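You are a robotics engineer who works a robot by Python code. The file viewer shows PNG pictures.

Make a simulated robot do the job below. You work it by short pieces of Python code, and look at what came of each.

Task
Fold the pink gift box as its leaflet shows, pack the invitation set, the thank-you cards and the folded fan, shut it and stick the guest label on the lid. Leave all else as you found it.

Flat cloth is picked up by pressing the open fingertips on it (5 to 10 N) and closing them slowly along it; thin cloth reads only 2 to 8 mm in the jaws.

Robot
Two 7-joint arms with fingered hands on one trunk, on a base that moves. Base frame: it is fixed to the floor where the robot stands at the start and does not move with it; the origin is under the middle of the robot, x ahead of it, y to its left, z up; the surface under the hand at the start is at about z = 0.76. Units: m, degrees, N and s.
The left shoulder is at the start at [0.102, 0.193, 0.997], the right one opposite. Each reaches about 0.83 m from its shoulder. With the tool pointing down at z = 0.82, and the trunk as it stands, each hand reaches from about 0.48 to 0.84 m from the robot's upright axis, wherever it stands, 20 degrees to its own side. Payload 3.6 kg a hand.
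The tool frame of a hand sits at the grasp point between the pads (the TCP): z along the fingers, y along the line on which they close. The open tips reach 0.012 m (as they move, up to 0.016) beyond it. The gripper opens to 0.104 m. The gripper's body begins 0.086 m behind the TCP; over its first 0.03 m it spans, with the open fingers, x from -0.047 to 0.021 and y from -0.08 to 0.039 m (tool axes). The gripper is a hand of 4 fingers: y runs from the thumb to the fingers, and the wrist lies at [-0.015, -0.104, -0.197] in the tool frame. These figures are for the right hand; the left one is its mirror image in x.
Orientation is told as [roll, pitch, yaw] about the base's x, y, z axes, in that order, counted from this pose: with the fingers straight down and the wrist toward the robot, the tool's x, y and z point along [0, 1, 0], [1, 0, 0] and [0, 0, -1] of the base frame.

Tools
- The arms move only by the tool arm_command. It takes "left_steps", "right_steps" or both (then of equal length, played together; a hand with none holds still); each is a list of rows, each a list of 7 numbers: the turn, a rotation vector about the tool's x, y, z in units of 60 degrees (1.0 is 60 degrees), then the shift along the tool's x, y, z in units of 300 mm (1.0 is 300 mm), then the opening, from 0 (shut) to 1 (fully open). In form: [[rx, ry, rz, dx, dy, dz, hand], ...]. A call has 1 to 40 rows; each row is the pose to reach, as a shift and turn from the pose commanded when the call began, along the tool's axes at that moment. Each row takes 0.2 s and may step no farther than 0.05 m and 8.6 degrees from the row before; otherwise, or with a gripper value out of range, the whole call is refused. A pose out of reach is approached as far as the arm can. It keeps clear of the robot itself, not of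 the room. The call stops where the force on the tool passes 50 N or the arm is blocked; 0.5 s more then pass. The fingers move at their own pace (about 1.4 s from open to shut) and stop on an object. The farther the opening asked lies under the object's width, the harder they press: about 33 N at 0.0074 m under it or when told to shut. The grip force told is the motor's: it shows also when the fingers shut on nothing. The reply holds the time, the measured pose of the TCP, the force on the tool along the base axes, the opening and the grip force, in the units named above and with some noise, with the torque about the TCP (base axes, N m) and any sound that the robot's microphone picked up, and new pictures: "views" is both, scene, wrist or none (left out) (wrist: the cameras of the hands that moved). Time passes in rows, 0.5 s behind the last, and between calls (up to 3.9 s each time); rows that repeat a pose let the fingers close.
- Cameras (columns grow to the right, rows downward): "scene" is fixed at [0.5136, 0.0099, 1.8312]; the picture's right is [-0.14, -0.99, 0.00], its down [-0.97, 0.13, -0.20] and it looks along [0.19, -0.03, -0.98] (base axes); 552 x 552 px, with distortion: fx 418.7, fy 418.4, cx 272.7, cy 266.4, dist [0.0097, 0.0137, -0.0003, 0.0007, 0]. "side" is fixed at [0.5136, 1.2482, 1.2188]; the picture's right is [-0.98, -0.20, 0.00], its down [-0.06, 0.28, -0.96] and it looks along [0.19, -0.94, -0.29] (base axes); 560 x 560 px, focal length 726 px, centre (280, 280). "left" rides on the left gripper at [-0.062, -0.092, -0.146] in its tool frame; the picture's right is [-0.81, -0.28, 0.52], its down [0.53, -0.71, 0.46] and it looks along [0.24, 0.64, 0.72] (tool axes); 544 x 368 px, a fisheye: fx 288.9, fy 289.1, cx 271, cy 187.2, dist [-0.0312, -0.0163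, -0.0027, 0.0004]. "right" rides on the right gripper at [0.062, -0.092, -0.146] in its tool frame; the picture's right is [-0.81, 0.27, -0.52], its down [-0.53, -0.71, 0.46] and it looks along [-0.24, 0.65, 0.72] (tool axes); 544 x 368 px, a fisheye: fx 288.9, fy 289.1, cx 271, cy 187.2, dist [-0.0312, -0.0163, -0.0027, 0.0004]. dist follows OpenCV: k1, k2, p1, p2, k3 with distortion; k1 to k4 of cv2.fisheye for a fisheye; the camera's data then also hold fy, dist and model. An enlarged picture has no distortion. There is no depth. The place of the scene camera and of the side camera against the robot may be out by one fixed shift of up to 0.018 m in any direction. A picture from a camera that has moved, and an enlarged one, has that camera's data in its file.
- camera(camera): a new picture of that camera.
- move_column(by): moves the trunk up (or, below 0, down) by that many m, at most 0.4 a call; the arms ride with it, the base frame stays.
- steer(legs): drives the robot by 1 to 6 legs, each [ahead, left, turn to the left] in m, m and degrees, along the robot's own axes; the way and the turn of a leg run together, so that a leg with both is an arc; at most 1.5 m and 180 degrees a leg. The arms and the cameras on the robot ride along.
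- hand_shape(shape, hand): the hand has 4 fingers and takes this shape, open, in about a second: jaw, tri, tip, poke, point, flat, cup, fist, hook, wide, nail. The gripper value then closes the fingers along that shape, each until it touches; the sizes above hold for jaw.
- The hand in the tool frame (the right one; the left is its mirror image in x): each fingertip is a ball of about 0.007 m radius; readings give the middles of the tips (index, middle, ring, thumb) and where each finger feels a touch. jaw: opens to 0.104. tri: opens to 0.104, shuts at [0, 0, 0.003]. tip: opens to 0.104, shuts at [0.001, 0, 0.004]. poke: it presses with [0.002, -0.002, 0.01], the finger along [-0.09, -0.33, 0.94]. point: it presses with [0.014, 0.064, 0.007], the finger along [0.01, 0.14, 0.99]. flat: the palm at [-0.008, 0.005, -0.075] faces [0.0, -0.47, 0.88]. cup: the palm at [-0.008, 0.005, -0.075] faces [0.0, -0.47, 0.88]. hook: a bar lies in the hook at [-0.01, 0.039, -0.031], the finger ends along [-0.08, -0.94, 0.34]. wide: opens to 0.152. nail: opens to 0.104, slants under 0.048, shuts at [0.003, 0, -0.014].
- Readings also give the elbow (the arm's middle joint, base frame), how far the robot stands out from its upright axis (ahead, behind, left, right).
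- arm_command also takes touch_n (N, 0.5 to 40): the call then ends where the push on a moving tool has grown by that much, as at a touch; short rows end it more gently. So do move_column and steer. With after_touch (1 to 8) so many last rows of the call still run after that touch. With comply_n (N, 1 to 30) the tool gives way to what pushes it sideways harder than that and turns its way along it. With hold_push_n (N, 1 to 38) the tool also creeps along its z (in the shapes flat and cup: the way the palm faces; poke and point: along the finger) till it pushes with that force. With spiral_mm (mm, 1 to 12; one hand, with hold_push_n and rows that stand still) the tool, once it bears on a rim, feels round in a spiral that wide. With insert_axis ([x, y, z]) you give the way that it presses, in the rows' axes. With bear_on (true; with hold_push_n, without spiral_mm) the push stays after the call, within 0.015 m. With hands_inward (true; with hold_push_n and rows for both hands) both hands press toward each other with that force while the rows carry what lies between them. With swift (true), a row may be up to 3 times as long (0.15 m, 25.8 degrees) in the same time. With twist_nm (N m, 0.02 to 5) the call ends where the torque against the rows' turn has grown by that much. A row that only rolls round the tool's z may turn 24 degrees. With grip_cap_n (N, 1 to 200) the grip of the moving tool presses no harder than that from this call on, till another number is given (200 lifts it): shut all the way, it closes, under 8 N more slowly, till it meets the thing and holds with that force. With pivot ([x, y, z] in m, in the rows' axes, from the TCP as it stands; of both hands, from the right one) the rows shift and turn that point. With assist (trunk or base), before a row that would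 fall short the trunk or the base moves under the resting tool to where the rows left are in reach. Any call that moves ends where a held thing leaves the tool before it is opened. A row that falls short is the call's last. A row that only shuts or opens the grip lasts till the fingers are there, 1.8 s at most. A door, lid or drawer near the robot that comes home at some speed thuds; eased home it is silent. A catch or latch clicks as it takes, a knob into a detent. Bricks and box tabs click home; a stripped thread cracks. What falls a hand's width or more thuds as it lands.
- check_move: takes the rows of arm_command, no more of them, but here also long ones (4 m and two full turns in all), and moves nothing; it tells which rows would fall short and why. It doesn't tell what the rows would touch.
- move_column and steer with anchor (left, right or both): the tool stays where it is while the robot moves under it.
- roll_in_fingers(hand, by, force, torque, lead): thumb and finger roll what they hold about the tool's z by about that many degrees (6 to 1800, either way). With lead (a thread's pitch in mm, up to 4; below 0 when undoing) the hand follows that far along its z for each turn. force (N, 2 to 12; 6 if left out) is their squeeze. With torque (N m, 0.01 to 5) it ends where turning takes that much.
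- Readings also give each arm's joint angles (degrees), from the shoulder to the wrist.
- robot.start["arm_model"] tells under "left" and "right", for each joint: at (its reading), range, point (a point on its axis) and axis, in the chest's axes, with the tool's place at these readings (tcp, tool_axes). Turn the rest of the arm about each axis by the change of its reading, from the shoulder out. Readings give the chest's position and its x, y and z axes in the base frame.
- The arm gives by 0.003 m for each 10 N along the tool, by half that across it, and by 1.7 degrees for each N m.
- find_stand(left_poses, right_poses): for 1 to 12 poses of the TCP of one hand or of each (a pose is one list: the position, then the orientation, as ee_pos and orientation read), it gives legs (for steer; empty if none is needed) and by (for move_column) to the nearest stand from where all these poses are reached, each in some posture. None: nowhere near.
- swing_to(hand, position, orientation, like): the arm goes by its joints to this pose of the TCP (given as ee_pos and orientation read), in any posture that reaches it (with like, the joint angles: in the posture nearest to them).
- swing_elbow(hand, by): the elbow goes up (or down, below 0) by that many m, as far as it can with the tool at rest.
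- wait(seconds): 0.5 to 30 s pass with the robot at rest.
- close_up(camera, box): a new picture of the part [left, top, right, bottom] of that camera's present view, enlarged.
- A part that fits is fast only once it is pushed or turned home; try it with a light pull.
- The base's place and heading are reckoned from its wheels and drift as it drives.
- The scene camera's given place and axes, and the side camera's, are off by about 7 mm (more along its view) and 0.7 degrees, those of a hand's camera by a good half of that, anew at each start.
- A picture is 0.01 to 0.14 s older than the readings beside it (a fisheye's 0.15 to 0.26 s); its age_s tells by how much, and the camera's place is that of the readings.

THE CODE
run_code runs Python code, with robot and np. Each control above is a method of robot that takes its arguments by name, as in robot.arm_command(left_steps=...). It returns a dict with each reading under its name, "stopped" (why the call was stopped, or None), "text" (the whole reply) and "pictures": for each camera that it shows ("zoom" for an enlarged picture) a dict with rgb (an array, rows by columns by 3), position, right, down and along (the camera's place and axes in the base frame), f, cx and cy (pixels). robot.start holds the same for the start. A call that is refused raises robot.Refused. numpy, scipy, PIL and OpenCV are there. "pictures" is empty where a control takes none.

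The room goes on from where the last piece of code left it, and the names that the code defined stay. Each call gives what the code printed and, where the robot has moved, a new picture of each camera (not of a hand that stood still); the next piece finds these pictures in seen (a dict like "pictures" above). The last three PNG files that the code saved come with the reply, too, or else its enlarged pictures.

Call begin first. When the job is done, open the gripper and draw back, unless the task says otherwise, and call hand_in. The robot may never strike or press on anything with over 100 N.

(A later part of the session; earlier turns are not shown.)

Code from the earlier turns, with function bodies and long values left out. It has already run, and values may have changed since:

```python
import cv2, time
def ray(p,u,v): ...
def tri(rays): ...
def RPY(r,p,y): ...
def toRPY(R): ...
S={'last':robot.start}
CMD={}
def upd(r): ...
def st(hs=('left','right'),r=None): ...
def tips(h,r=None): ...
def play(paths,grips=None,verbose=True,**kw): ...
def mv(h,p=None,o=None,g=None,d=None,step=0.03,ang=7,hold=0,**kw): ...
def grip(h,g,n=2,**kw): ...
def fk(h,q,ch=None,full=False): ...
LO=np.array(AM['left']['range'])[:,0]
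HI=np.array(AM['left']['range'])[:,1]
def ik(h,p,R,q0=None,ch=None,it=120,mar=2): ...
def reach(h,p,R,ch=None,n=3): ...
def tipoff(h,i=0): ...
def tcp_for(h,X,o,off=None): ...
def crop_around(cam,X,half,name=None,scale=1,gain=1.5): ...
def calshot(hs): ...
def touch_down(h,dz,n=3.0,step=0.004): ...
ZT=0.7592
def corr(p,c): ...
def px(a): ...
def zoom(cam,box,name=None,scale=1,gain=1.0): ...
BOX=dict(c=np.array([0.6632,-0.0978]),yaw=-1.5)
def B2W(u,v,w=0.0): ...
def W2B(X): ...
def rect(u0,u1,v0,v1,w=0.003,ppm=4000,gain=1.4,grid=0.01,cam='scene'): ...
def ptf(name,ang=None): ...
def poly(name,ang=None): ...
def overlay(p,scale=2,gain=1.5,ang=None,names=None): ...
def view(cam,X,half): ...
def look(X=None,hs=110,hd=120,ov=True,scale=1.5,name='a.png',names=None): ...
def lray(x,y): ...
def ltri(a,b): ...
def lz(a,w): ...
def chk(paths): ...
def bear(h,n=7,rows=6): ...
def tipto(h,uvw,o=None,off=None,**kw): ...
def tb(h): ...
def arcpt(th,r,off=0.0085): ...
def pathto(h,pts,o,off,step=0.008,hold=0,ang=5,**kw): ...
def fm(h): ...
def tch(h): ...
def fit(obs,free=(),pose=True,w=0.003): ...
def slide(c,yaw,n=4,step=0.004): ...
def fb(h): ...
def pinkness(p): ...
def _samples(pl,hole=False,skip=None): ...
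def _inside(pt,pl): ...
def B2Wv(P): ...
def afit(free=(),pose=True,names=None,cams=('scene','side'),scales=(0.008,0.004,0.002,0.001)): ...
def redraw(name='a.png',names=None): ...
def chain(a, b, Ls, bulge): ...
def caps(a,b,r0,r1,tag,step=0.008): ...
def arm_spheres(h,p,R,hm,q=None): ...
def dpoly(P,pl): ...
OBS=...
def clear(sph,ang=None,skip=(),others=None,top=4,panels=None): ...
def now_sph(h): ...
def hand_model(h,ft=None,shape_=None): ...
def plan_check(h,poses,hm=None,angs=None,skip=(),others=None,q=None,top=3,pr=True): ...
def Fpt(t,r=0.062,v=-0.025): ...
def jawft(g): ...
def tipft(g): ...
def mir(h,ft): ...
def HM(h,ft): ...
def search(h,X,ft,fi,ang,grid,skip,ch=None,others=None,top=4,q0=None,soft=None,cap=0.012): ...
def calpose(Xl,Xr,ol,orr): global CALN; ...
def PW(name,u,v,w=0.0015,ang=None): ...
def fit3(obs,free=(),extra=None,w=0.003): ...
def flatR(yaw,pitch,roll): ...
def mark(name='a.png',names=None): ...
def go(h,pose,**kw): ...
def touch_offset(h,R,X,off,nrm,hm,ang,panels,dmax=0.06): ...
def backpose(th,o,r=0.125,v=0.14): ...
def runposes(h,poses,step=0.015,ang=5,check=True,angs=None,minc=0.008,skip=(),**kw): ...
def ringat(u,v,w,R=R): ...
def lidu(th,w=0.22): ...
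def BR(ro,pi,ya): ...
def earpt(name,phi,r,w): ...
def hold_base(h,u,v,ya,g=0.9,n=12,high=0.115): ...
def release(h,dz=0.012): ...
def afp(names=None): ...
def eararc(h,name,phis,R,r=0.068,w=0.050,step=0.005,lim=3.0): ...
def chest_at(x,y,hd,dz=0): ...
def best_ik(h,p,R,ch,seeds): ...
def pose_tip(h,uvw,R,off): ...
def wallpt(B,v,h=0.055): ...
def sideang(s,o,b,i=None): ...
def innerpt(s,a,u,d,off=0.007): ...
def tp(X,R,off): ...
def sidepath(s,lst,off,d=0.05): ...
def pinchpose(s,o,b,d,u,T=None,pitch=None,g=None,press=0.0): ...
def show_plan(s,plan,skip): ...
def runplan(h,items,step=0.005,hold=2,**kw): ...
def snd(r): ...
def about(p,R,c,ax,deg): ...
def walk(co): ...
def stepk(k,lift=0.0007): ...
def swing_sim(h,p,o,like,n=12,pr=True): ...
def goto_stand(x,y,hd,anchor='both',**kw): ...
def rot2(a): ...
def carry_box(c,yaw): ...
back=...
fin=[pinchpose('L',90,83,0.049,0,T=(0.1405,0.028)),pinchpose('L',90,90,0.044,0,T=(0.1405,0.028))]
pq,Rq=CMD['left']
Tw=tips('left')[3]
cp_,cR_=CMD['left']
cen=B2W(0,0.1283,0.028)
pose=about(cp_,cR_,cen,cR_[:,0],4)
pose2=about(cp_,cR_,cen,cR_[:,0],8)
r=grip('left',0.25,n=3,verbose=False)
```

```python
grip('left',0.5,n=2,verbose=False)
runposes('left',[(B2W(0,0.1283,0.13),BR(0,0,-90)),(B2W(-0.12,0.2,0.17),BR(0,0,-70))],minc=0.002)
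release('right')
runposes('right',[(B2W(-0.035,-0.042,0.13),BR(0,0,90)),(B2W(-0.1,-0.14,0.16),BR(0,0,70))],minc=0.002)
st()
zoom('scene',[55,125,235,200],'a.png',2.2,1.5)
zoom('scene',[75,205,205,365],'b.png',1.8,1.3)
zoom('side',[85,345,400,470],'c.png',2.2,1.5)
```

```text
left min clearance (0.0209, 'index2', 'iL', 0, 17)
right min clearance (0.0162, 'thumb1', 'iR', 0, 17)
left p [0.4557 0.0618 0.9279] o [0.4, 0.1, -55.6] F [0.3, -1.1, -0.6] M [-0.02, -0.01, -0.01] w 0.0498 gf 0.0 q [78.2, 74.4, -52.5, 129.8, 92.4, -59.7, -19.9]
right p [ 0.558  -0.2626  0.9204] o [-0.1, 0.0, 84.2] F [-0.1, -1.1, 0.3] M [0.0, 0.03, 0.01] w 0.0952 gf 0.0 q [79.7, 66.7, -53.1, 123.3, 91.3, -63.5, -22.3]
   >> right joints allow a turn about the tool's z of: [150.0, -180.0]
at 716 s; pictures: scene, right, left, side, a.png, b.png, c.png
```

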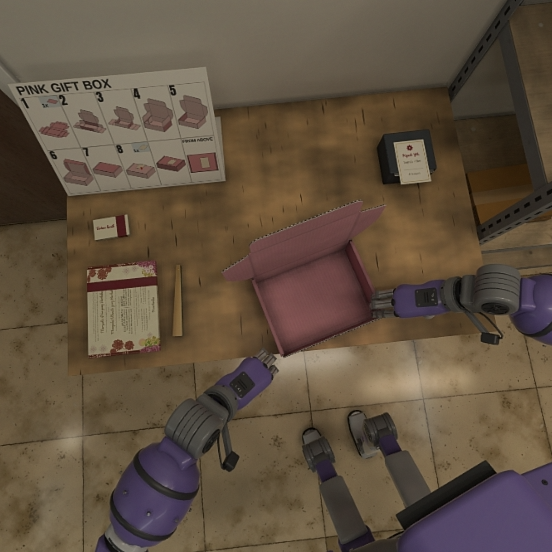

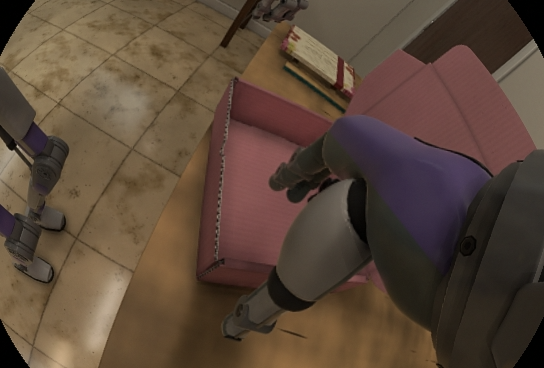

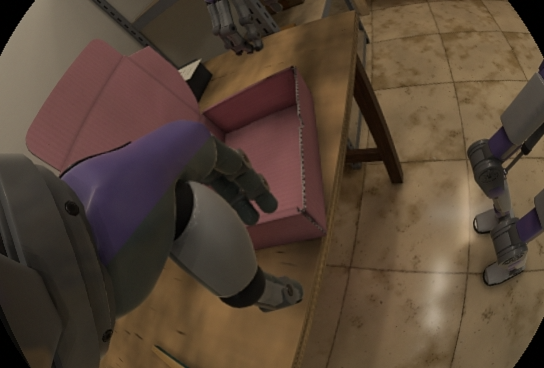

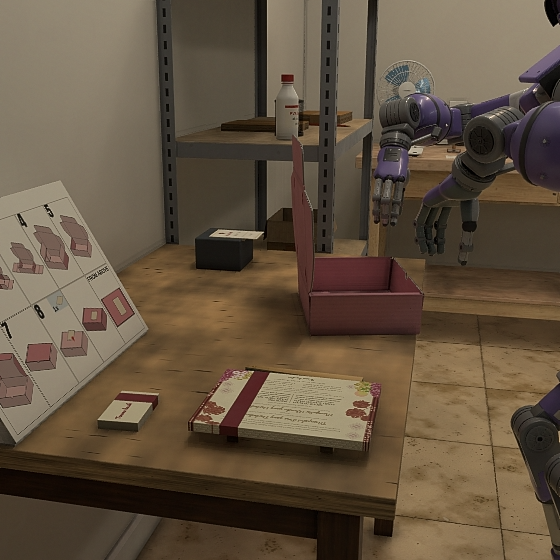

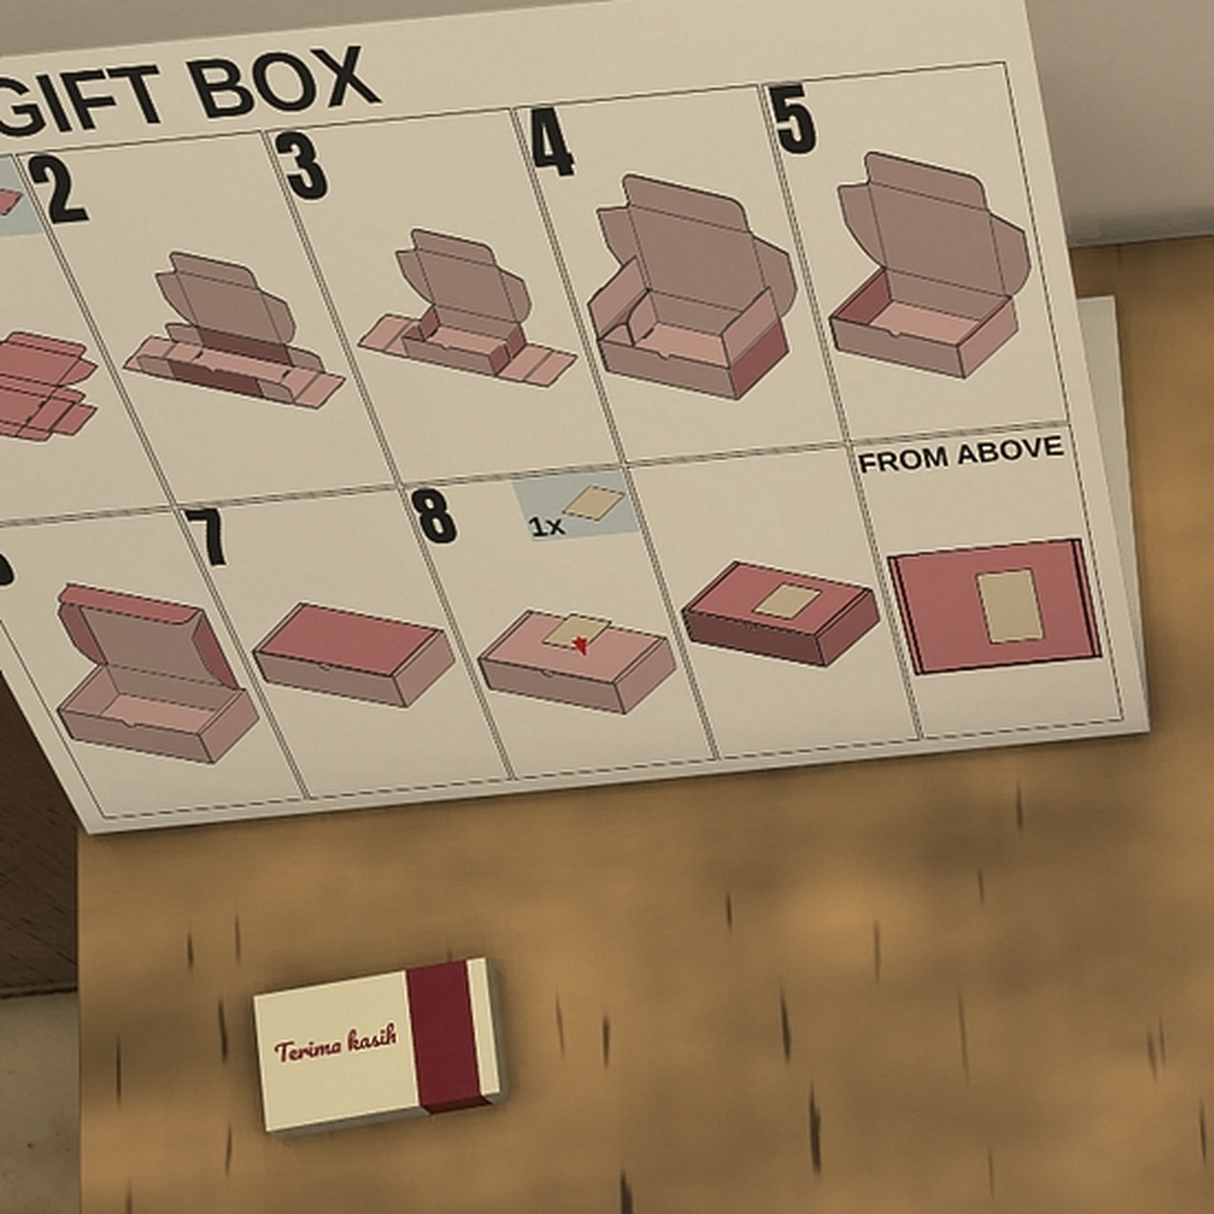

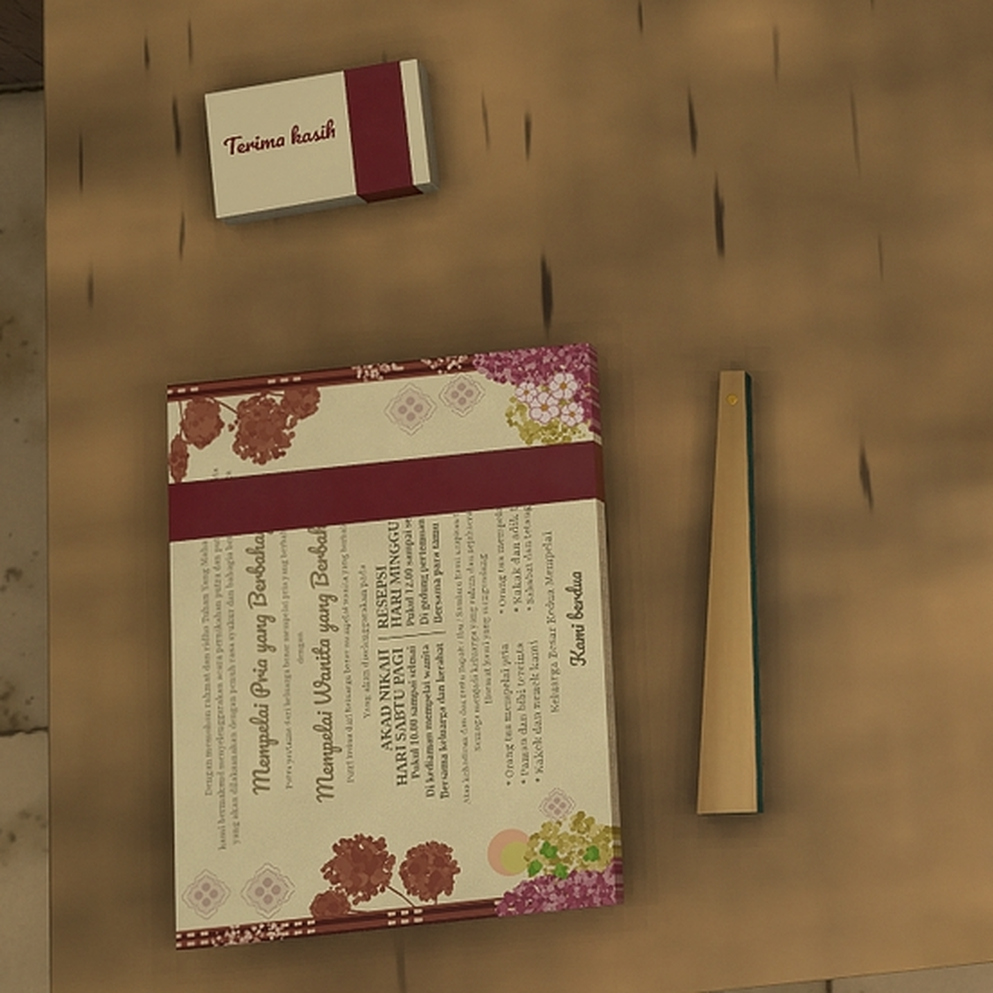

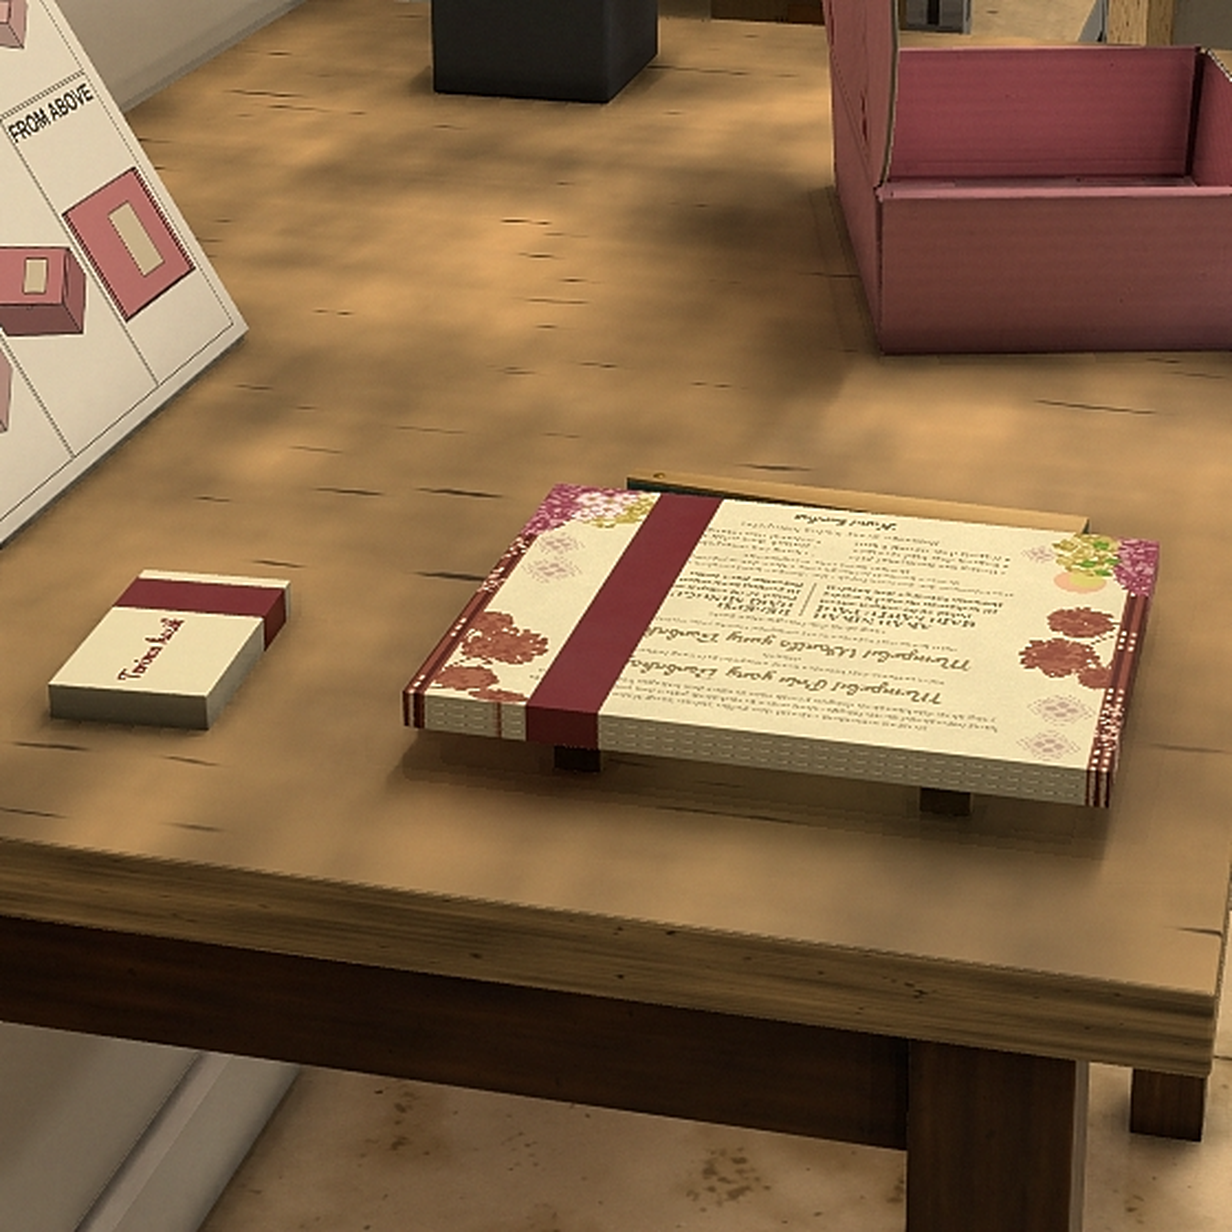

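```python
pS=zoom('scene',[75,245,195,365],'b.png',2,1.3)
pD=zoom('side',[170,340,410,480],'c.png',2.4,1.6)
pL=zoom('scene',[182,143,224,181],'a.png',2,1.5)
print(pS['rgb'].shape,pD['rgb'].shape,pL['rgb'].shape)
```

```text
(552, 552, 3) (560, 560, 3) (552, 552, 3)
at 716 s; pictures: b.png, c.png, a.png
```

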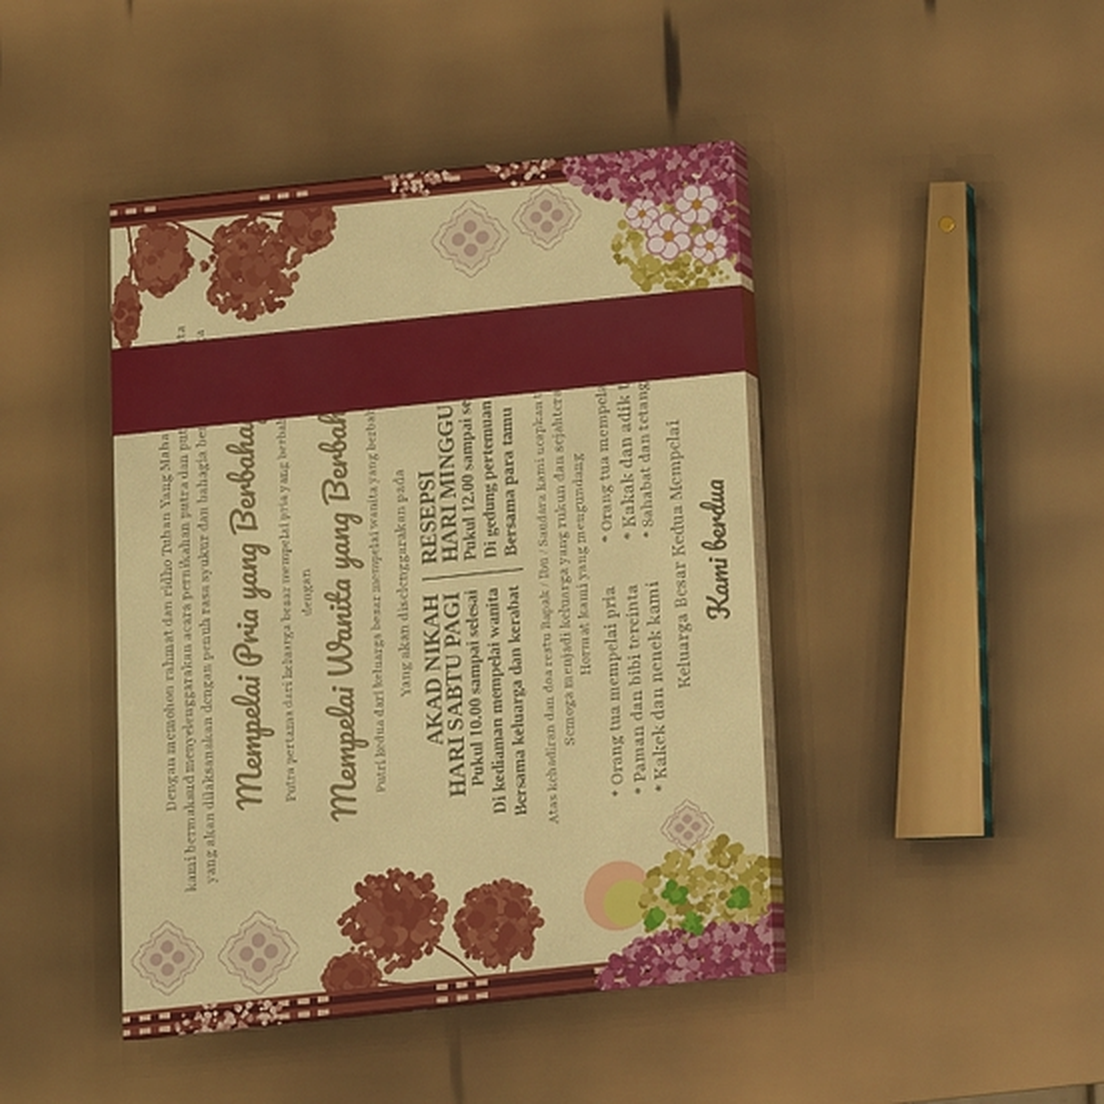

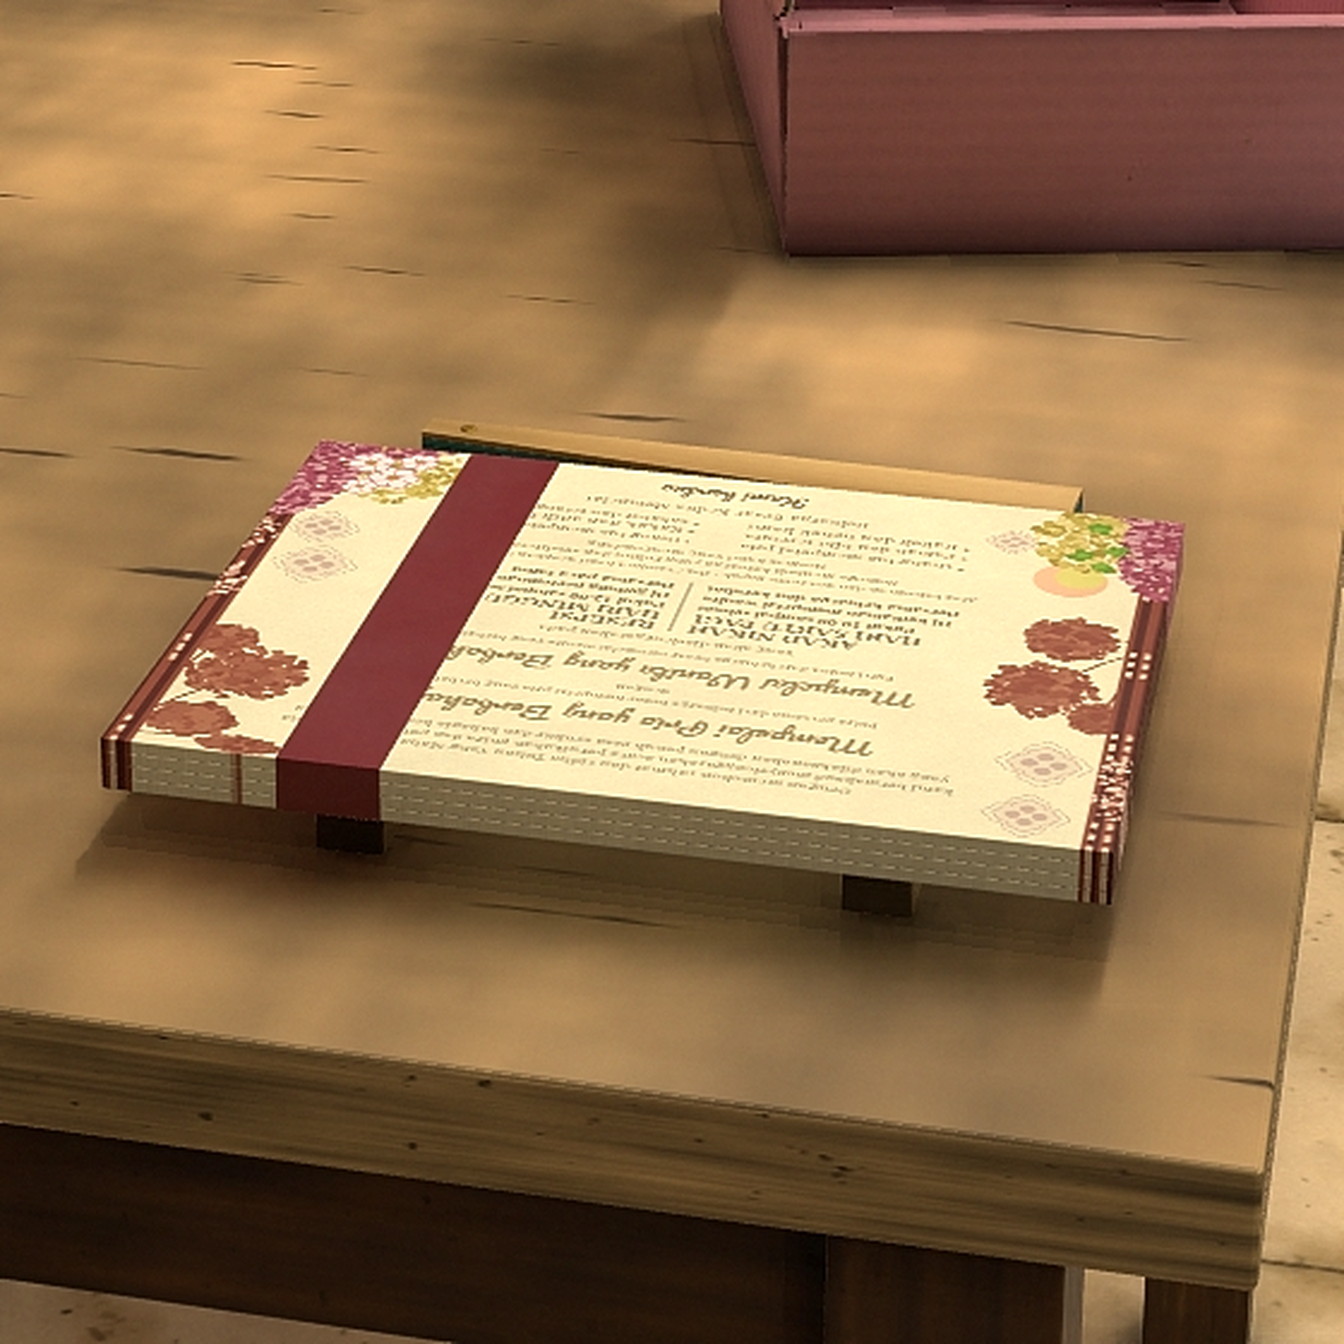

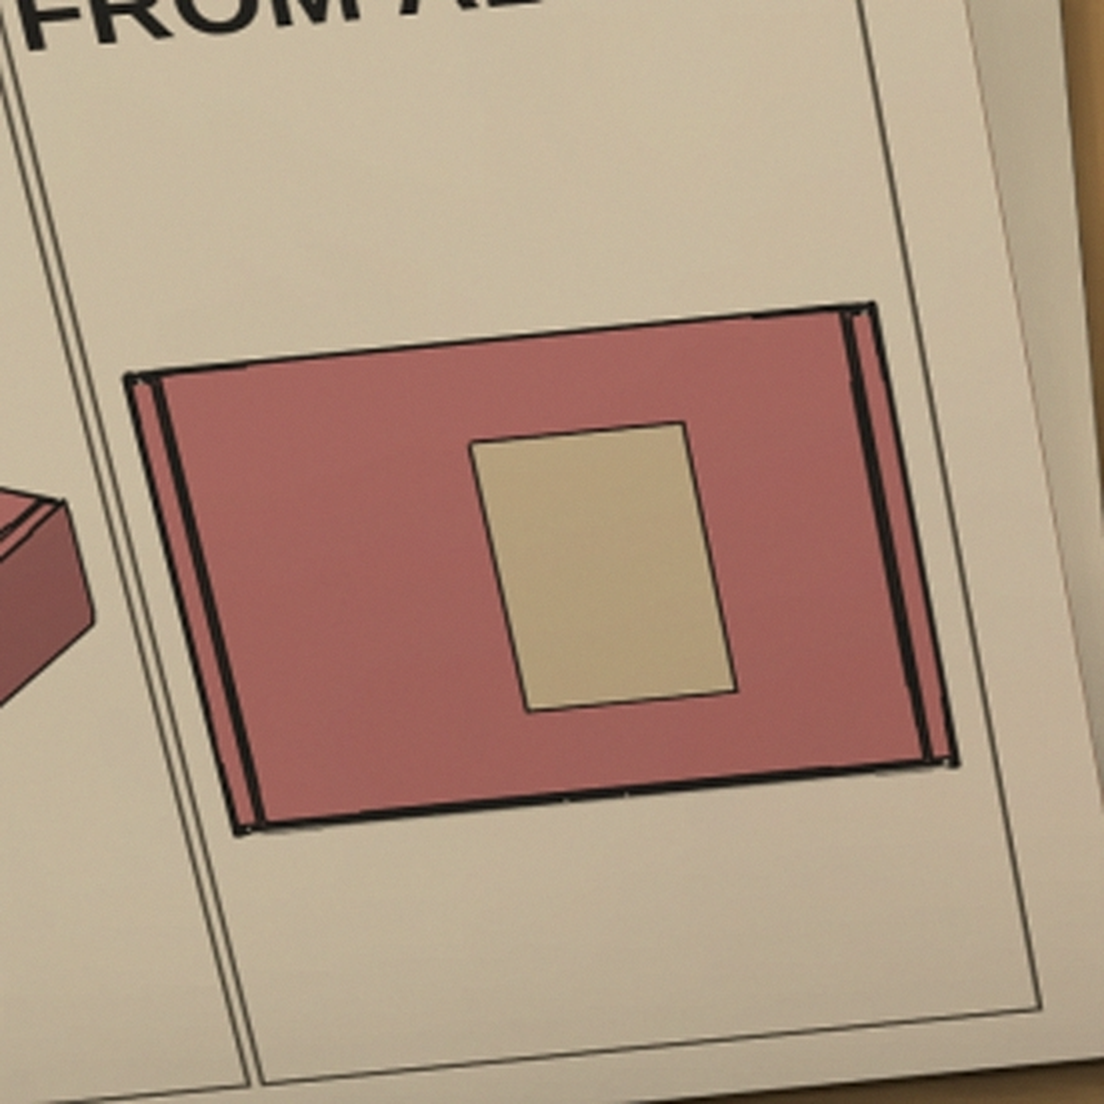

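```python
def rS(x,y): return ray(pS,(x+.5)/2-.5,(y+.5)/2-.5)
def rD(x,y): return ray(pD,(x+.5)/2.4-.5,(y+.5)/2.4-.5)
def atz(r_,z): o,d=r_; return o+d*(z-o[2])/d[2]
def aty(r_,y): o,d=r_; return o+d*(y-o[1])/d[1]
SETC={}
for nm,a,b in [('farL',(110,203),(101,736)),('nearL',(123,1039),(1114,851)),('farR',(734,141),(320,441)),('nearR',(772,975),(1184,523))]:
    X,e=tri([rS(*a),rD(*b)]); SETC[nm]=X; print(nm,X.round(4),np.round(e,4))
print('len',np.linalg.norm(SETC['farL']-SETC['nearL']),np.linalg.norm(SETC['farR']-SETC['nearR']),np.linalg.norm(SETC['farL']-SETC['farR']),np.linalg.norm(SETC['nearL']-SETC['nearR']))
print('bottoms',aty(rD(102,788),SETC['farL'][1]),aty(rD(1112,904),SETC['nearL'][1]))
for b in [(317,850),(385,853),(842,910),(911,916)]: print('batten',atz(rD(*b),ZT))
for b in [(0,1010),(1262,1172)]: print('table',atz(rD(*b),ZT))
for nm,a,b in [('fan farL',(930,183),(423,430)),('fan nearL',(896,836),(1078,505)),('fan nearR',(983,835),(1084,487))]:
    X,e=tri([rS(*a),rD(*b)]); print(nm,X.round(4),np.round(e,4))
src=np.float32([[126,375],[875,303],[957,764],[236,833]]); dst=np.float32([[0.0985,0.133],[0.0985,-0.133],[-0.0985,-0.133],[-0.0985,0.133]])
Hh=cv2.getPerspectiveTransform(src,dst)
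lab=cv2.perspectiveTransform(np.float32([[[470,443],[683,422],[737,691],[528,712]]]),Hh)[0]; print(lab.round(4),lab.mean(0))
```

```text
farL [0.7749 0.4584 0.791 ] [0.0001 0.0001]
nearL [0.5496 0.4642 0.7911] [0.0002 0.0002]
farR [0.7707 0.2871 0.7901] [0.0004 0.0004]
nearR [0.5448 0.2934 0.7908] [0.0008 0.0008]
len 0.22538619622047276 0.22589960438392265 0.17127754897782108 0.17090391771216096
bottoms [0.7751 0.4584 0.7781] [0.5497 0.4642 0.7785]
batten [0.73   0.4425 0.7592]
batten [0.7146 0.4407 0.7592]
batten [0.6098 0.4447 0.7592]
batten [0.5945 0.4442 0.7592]
table [0.7773 0.5218 0.7592]
table [0.5144 0.5282 0.7592]
fan farL [0.7554 0.2379 0.774 ] [0.0001 0.0001]
fan nearL [0.5756 0.2607 0.7787] [0.0011 0.0011]
fan nearR [0.5745 0.2385 0.774 ] [0.0002 0.0002]
[[ 0.0573  0.0183]
 [ 0.0575 -0.058 ]
 [-0.0578 -0.0585]
 [-0.0582  0.0181]] [-0.0003 -0.02  ]
at 716 s; pictures: none, as the robot has not moved
```

```python
OBS['table']=([0.497,-0.53,0.70],[1.2,0.527,0.7592])
OBS['inv']=([0.547,0.288,0.778],[0.775,0.461,0.791])
RG=RPY(0,-78,-91.5); thumbO=mir('left',jawft(1.0))[3]; print(thumbO)
Xt=np.array([0.660,0.443,ZT+0.0092])
G0=tp(Xt,RG,thumbO); Gpre=tp(Xt+[0,0.04,0.002],RG,thumbO)
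Gup=(np.array([0.66,0.34,0.97]),RPY(0,-10,-91.5)); Gmid=(np.array([0.66,0.39,0.90]),RPY(0,-45,-91.5))
seedsL=[[24,61,-29,79,138,-48,-110],[68,45,-42,75,123,-73,-85],[20,30,-10,90,20,50,-20],[30,45,-70,90,-80,-80,110],[40,55,-80,87,83,77,-52],[50,20,-30,90,150,-90,-140]]
def all_ik(h,p,R,ch,seeds):
    out=[]
    for s in seeds:
        q,e=ik(h,p,R,s,ch,it=70,mar=3)
        if e<1e-3: out.append((int(min((q-LO).min(),(HI-q).min())),q.round(0).astype(int).tolist()))
    return sorted(out,reverse=True)
for dz in (0,-0.15):
  for (x,y,hd) in [(0.2,0.45,0),(0.2,0.6,-20),(0.22,0.75,-35),(0.3,0.85,-50),(0.2,0.3,10)]:
    ch=chest_at(x,y,hd,dz); print((x,y,hd,dz))
    for nm,ps in (('G0',G0),('mid',Gmid),('up',Gup)): print('   ',nm,all_ik('left',*ps,ch,seedsL)[:3])
```

```text
[-0.     -0.0595  0.002 ]
(0.2, 0.45, 0, 0)
    G0 [(33, [65, 23, -66, 52, -4, 81, 51]), (30, [80, 24, -104, 52, 28, 84, 36]), (18, [54, 14, -34, 52, 146, -86, -116])]
    mid [(47, [100, 38, -100, 94, 0, 33, 65]), (46, [65, 30, -48, 94, 118, -51, -72]), (43, [66, 31, -50, 94, 120, -49, -73])]
    up [(46, [120, 23, -94, 98, 109, -42, -26]), (45, [107, 22, -77, 98, 96, -55, -22]), (42, [97, 19, -65, 98, 88, -65, -22])]
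(0.2, 0.6, -20, 0)
    G0 [(51, [56, 29, -60, 66, 4, 63, 38]), (44, [76, 33, -99, 66, 40, 70, 19]), (17, [43, 16, -25, 66, 147, -68, -121])]
    mid [(42, [98, 44, -99, 102, 30, 14, 37]), (42, [74, 42, -67, 102, -52, 18, 108]), (42, [66, 38, -55, 102, 112, -25, -62])]
    up [(47, [116, 26, -89, 96, 89, -43, -2]), (47, [111, 26, -82, 96, 85, -48, -2]), (45, [99, 23, -66, 96, 76, -60, -4])]
(0.22, 0.75, -35, 0)
    G0 [(51, [73, 29, -94, 66, 52, 64, 7]), (47, [54, 25, -55, 66, 11, 53, 27]), (18, [41, 9, -18, 66, 145, -57, -128])]
    mid [(45, [93, 40, -91, 98, 108, 8, -40]), (45, [85, 39, -80, 98, -29, -2, 92]), (45, [80, 38, -74, 98, 52, -4, 7])]
    up [(42, [106, 20, -74, 84, 72, -53, 7]), (41, [102, 18, -68, 84, 68, -58, 5]), (39, [99, 17, -63, 84, 65, -61, 3])]
(0.3, 0.85, -50, 0)
    G0 [(54, [67, 31, -88, 75, 63, 60, -13]), (45, [44, 22, -45, 75, 18, 44, 11]), (20, [33, 2, -11, 75, 143, -48, -136])]
    mid [(39, [80, 40, -76, 105, -21, -21, 81]), (39, [54, 26, -41, 105, 30, -24, 7]), (39, [50, 21, -33, 105, 37, -28, -7])]
    up [(43, [101, 20, -67, 86, 56, -60, 21]), (42, [100, 20, -66, 86, 55, -61, 20]), (41, [98, 19, -63, 86, 54, -63, 19])]
(0.2, 0.3, 10, 0)
    G0 []
    mid [(56, [91, 41, -83, 82, -20, 58, 78]), (36, [68, 32, -44, 82, 127, -72, -82]), (35, [69, 32, -46, 82, 129, -71, -83])]
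    up [(46, [101, 30, -69, 97, 106, -67, -41]), (41, [95, 27, -60, 97, 100, -73, -39]), (38, [92, 26, -56, 97, 97, -76, -39])]
(0.2, 0.45, 0, -0.15)
    G0 [(56, [71, 39, -65, 88, 2, 58, 60]), (50, [92, 41, -96, 88, 28, 62, 41]), (17, [53, 24, -31, 88, 147, -64, -94])]
    mid [(38, [113, 44, -91, 105, -15, 30, 97]), (38, [81, 34, -47, 105, 116, -49, -48]), (38, [81, 34, -48, 105, 117, -48, -48])]
    up [(43, [126, 21, -75, 92, 113, -62, -19]), (43, [126, 20, -74, 92, 112, -63, -19]), (38, [115, 16, -59, 92, 100, -75, -16])]
(0.2, 0.6, -20, -0.15)
    G0 [(45, [85, 48, -91, 99, 44, 49, 20]), (45, [62, 44, -58, 99, 13, 40, 42]), (20, [43, 25, -24, 99, 144, -46, -100])]
    mid [(30, [122, 48, -102, 113, 15, 7, 72]), (30, [107, 49, -84, 113, 122, -11, -41]), (30, [102, 48, -78, 113, 114, -14, -34])]
    up [(43, [118, 20, -64, 91, 91, -69, -1]), (42, [116, 19, -61, 91, 89, -71, -1]), (38, [111, 16, -54, 91, 83, -77, -2])]
(0.22, 0.75, -35, -0.15)
    G0 [(45, [81, 44, -85, 98, 61, 42, -1]), (45, [58, 37, -52, 98, 23, 28, 25]), (27, [42, 18, -21, 98, 137, -33, -104])]
    mid [(34, [112, 44, -90, 110, 24, -11, 60]), (34, [89, 39, -61, 110, 58, -25, 13]), (34, [88, 39, -60, 110, 59, -25, 12])]
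    up [(38, [119, 15, -64, 78, 80, -69, 5]), (36, [116, 14, -59, 78, 76, -72, 4]), (35, [115, 13, -56, 78, 75, -74, 4])]
(0.3, 0.85, -50, -0.15)
    G0 [(38, [72, 44, -77, 106, 81, 40, -31]), (38, [44, 29, -37, 106, 29, 16, 4]), (34, [34, 12, -18, 106, 130, -21, -108])]
    mid [(27, [96, 43, -71, 116, 18, -33, 58]), (27, [78, 34, -48, 116, 30, -41, 31]), (27, [61, 12, -22, 116, 36, -56, -1])]
    up [(40, [119, 17, -65, 80, 70, -71, 19]), (37, [115, 15, -57, 80, 65, -76, 17]), (36, [112, 13, -53, 80, 62, -78, 16])]
(0.2, 0.3, 10, -0.15)
    G0 [(34, [75, 37, -61, 71, -3, 80, 72]), (32, [93, 40, -94, 71, 20, 83, 57]), (11, [62, 27, -31, 71, 152, -85, -92])]
    mid [(50, [107, 46, -81, 94, -19, 55, 97]), (50, [94, 43, -62, 94, -34, 60, 108]), (36, [127, 45, -110, 94, 6, 54, 78])]
    up [(40, [120, 27, -67, 91, 119, -75, -34]), (39, [120, 27, -66, 91, 118, -75, -34]), (32, [132, 30, -84, 91, 132, -65, -41])]
at 716 s; pictures: none, as the robot has not moved
```

```python
look(); 
Rw=BR(0,0,90)
runposes('right',[(B2W(0.0,-0.1283,0.125),Rw)],g=0.5,hold=2)
runposes('right',[(B2W(0.0,-0.1283,0.047),Rw)],minc=0.006,step=0.012)
grip('right',0.0,n=4,grip_cap_n=22,verbose=False); print(S['last']['right_grip_width'],fb('right'))
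mv('right',d=[0,0,0.008],step=0.003,verbose=False)
cN=np.array([0.675,-0.05]); yN=-2.0
pN=np.r_[cN+rot2(yN)@[0,-0.1283],CMD['right'][0][2]]
r=mv('right',pN,RPY(0,0,90+yN),step=0.008,ang=2,hold=2)
r=mv('right',d=[0,0,-0.012],step=0.003,touch_n=2.5,verbose=False)
grip('right',0.5,n=3,grip_cap_n=200,verbose=False)
BOX['c']=cN; BOX['yaw']=0.0
runposes('right',[(CMD['right'][0]+[0,0,0.085],CMD['right'][1]),(B2W(-0.12,-0.2,0.17),RPY(0,0,60))],minc=0.002)
look(); mark()
```

```text
right min clearance (0.0597, 'middle2', 'bR', 7, 8)
right min clearance (0.0211, 'ring2', 'iR', 4, 7)
0.0041 [-0.1  0.1  0.1]
right p [ 0.6705 -0.1769  0.8154] o [-0.1, -0.3, 87.9] F [0.5, 0.3, -0.7] M [0.01, -0.01, 0.0] w 0.0031 gf 22.3 q [81.9, 38.5, -60.2, 84.5, 85.7, -62.5, -42.3]
   >> right_touch: [[0.0087, 0.0045, 0.0043], [-0.0103, 0.0039, 0.004], [-0.0267, 0.0032, -0.0006], [0.001, -0.0064, 0.0024]]
   >> right joints allow a turn about the tool's z of: [130.0, -90.0]
right min clearance (0.0211, 'thumb2', 'oR', 0, 16)
at 735 s; pictures: scene, right, side, a.png
```

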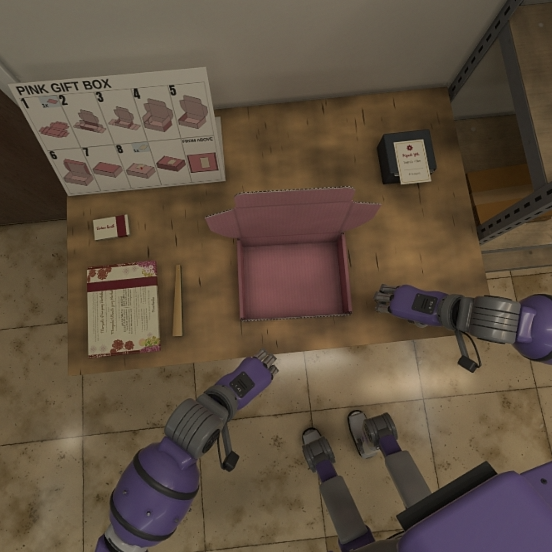

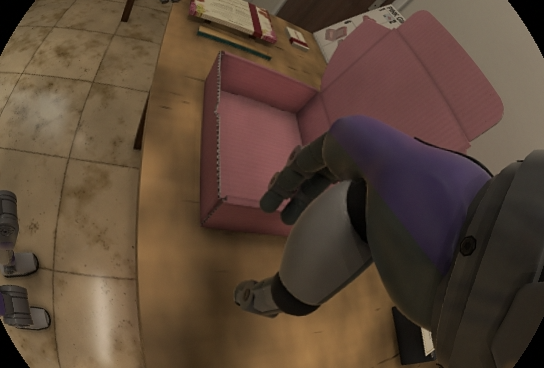

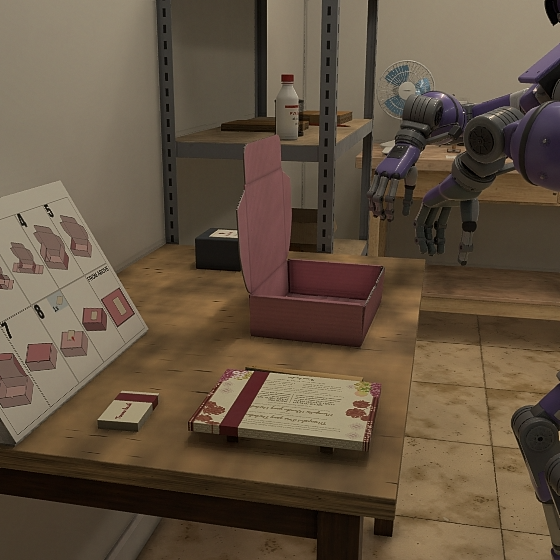

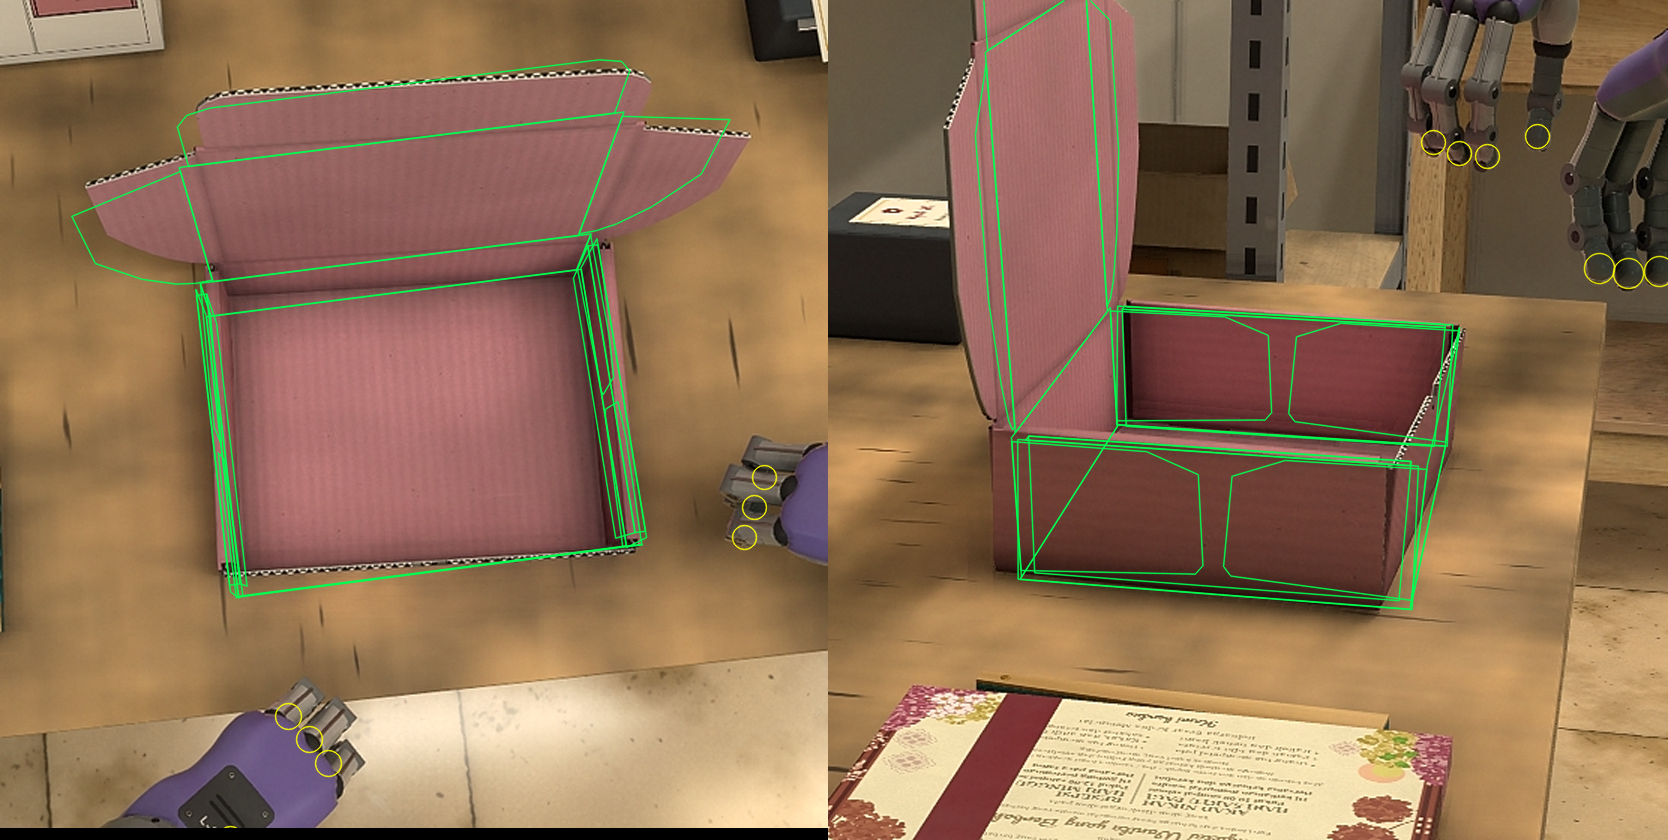

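```python
BOX['yaw']=-4
fit([('F',-0.17,0.1283,(226,573)),('F',-0.17,-0.1283,(638,551)),('F',-0.17,0.1283,(1394,464)),('F',-0.17,-0.1283,(1465,330)),('wL',0.331,0.184,(87,187)),('wR',0.331,-0.184,(749,135)),('wL',0.331,0.184,(947,128)),('base',0.098,0.133,(995,568))],free=('B',),w=0.0015)
def R2W(x,y,z):
    x0,y0,h0=S['last']['robot x, y, heading']; return np.r_[np.array([x0,y0])+rot2(h0)@[x,y],z]
def hd(): return S['last']['robot x, y, heading'][2]
runposes('right',[(R2W(0.33,-0.27,0.90),RPY(0,-10,hd()+30))])
st()
r=goto_stand(0.17,0.45,0,anchor=None)
st()
```

```text
BOX {'c': array([ 0.6804, -0.053 ]), 'yaw': -4.04515254239946} {'B': 86.8} res mm [0.9 1.5 0.9 0.5 0.5 1.2 0.6 1.5]
ik miss 6 0.004186290345475746 [ 65.  99. -58. 144.  59. -30.  24.]
ik miss 7 0.006360272697357761 [ 65. 102. -62. 144.  57. -25.  26.]
ik miss 8 0.0076171435100855205 [ 66. 106. -66. 144.  54. -20.  27.]
ik miss 9 0.007957469090453055 [ 68. 109. -71. 144.  51. -16.  29.]
ik miss 10 0.007397831010810973 [ 71. 112. -77. 144.  47. -13.  32.]
right min clearance (0.0971, 'index2', 'oR', 0, 11)
right hand would fall short: row 1 (row 1: joint 4 at its end (1 is at the shoulder); short by 0.066 m and 8.0 degrees; the last pose is in reach with the trunk moved by 0.05 m; with assist the robot looks for a place from which the rows are in reach)
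right fingertips at the last pose, as now bent (base frame): [[0.515, -0.366, 0.9], [0.528, -0.378, 0.9], [0.54, -0.391, 0.904], [0.472, -0.415, 0.889]]
Traceback (most recent call last):
  File "code140", line 6, in <module>
    runposes('right',[(R2W(0.33,-0.27,0.90),RPY(0,-10,hd()+30))])
    ~~~~~~~~^^^^^^^^^^^^^^^^^^^^^^^^^^^^^^^^^^^^^^^^^^^^^^^^^^^^^
  File "code63", line 17, in runposes
    if 'every row is in reach' not in r['text']: print(r['text']); raise RuntimeError('unreachable')
                                                                   ^^^^^^^^^^^^^^^^^^^^^^^^^^^^^^^^^
RuntimeError: unreachable
at 735 s; pictures: scene, side
```

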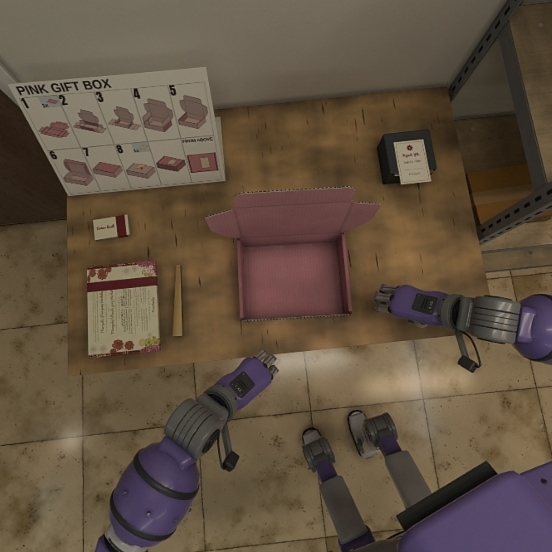

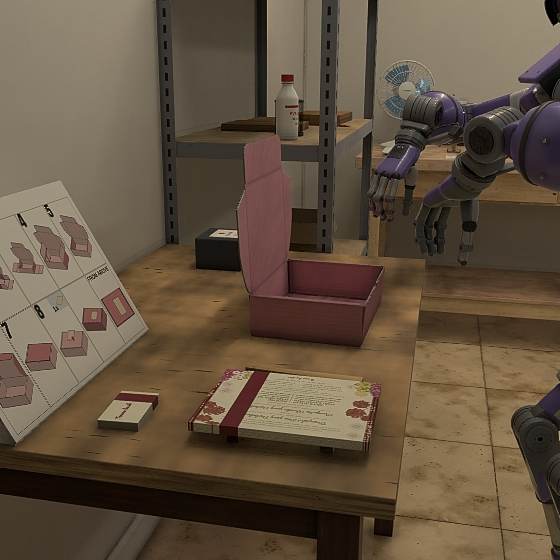

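```python
runposes('right',[(R2W(0.44,-0.29,0.91),RPY(0,-15,hd()+30))])
st()
r=goto_stand(0.17,0.45,0,anchor=None)
st()
```

```text
right min clearance (0.0975, 'index2', 'oR', 0, 10)
left p [0.4558 0.0619 0.9279] o [0.4, 0.1, -55.6] F [-0.1, 0.6, -1.2] M [0.0, 0.03, -0.03] w 0.0498 gf 0.1 q [78.0, 74.3, -52.7, 129.7, 92.2, -59.5, -20.0]
right p [ 0.6074 -0.3879  0.9073] o [0.2, -15.0, 43.3] F [0.2, 0.4, -0.3] M [0.02, -0.01, 0.01] w 0.0505 gf 0.0 q [60.9, 97.8, -56.2, 126.8, 72.1, -15.3, 10.4]
   >> right joints allow a turn about the tool's z of: [0.0, 0.0]
None [0.1695, 0.464, 0.8] []
left p [0.5572 0.6448 0.9288] o [0.4, 0.2, -67.9] F [0.4, 0.5, -0.2] M [0.02, 0.01, 0.0] w 0.0498 gf 0.1 q [78.0, 74.3, -52.7, 129.7, 92.2, -59.5, -20.0]
right p [0.6103 0.1724 0.9065] o [0.2, -15.0, 30.9] F [-0.5, 0.5, 0.0] M [0.0, 0.0, -0.03] w 0.0505 gf 0.0 q [60.9, 97.8, -56.2, 126.9, 72.1, -15.5, 10.5]
at 743 s; pictures: scene, right, left, side
```

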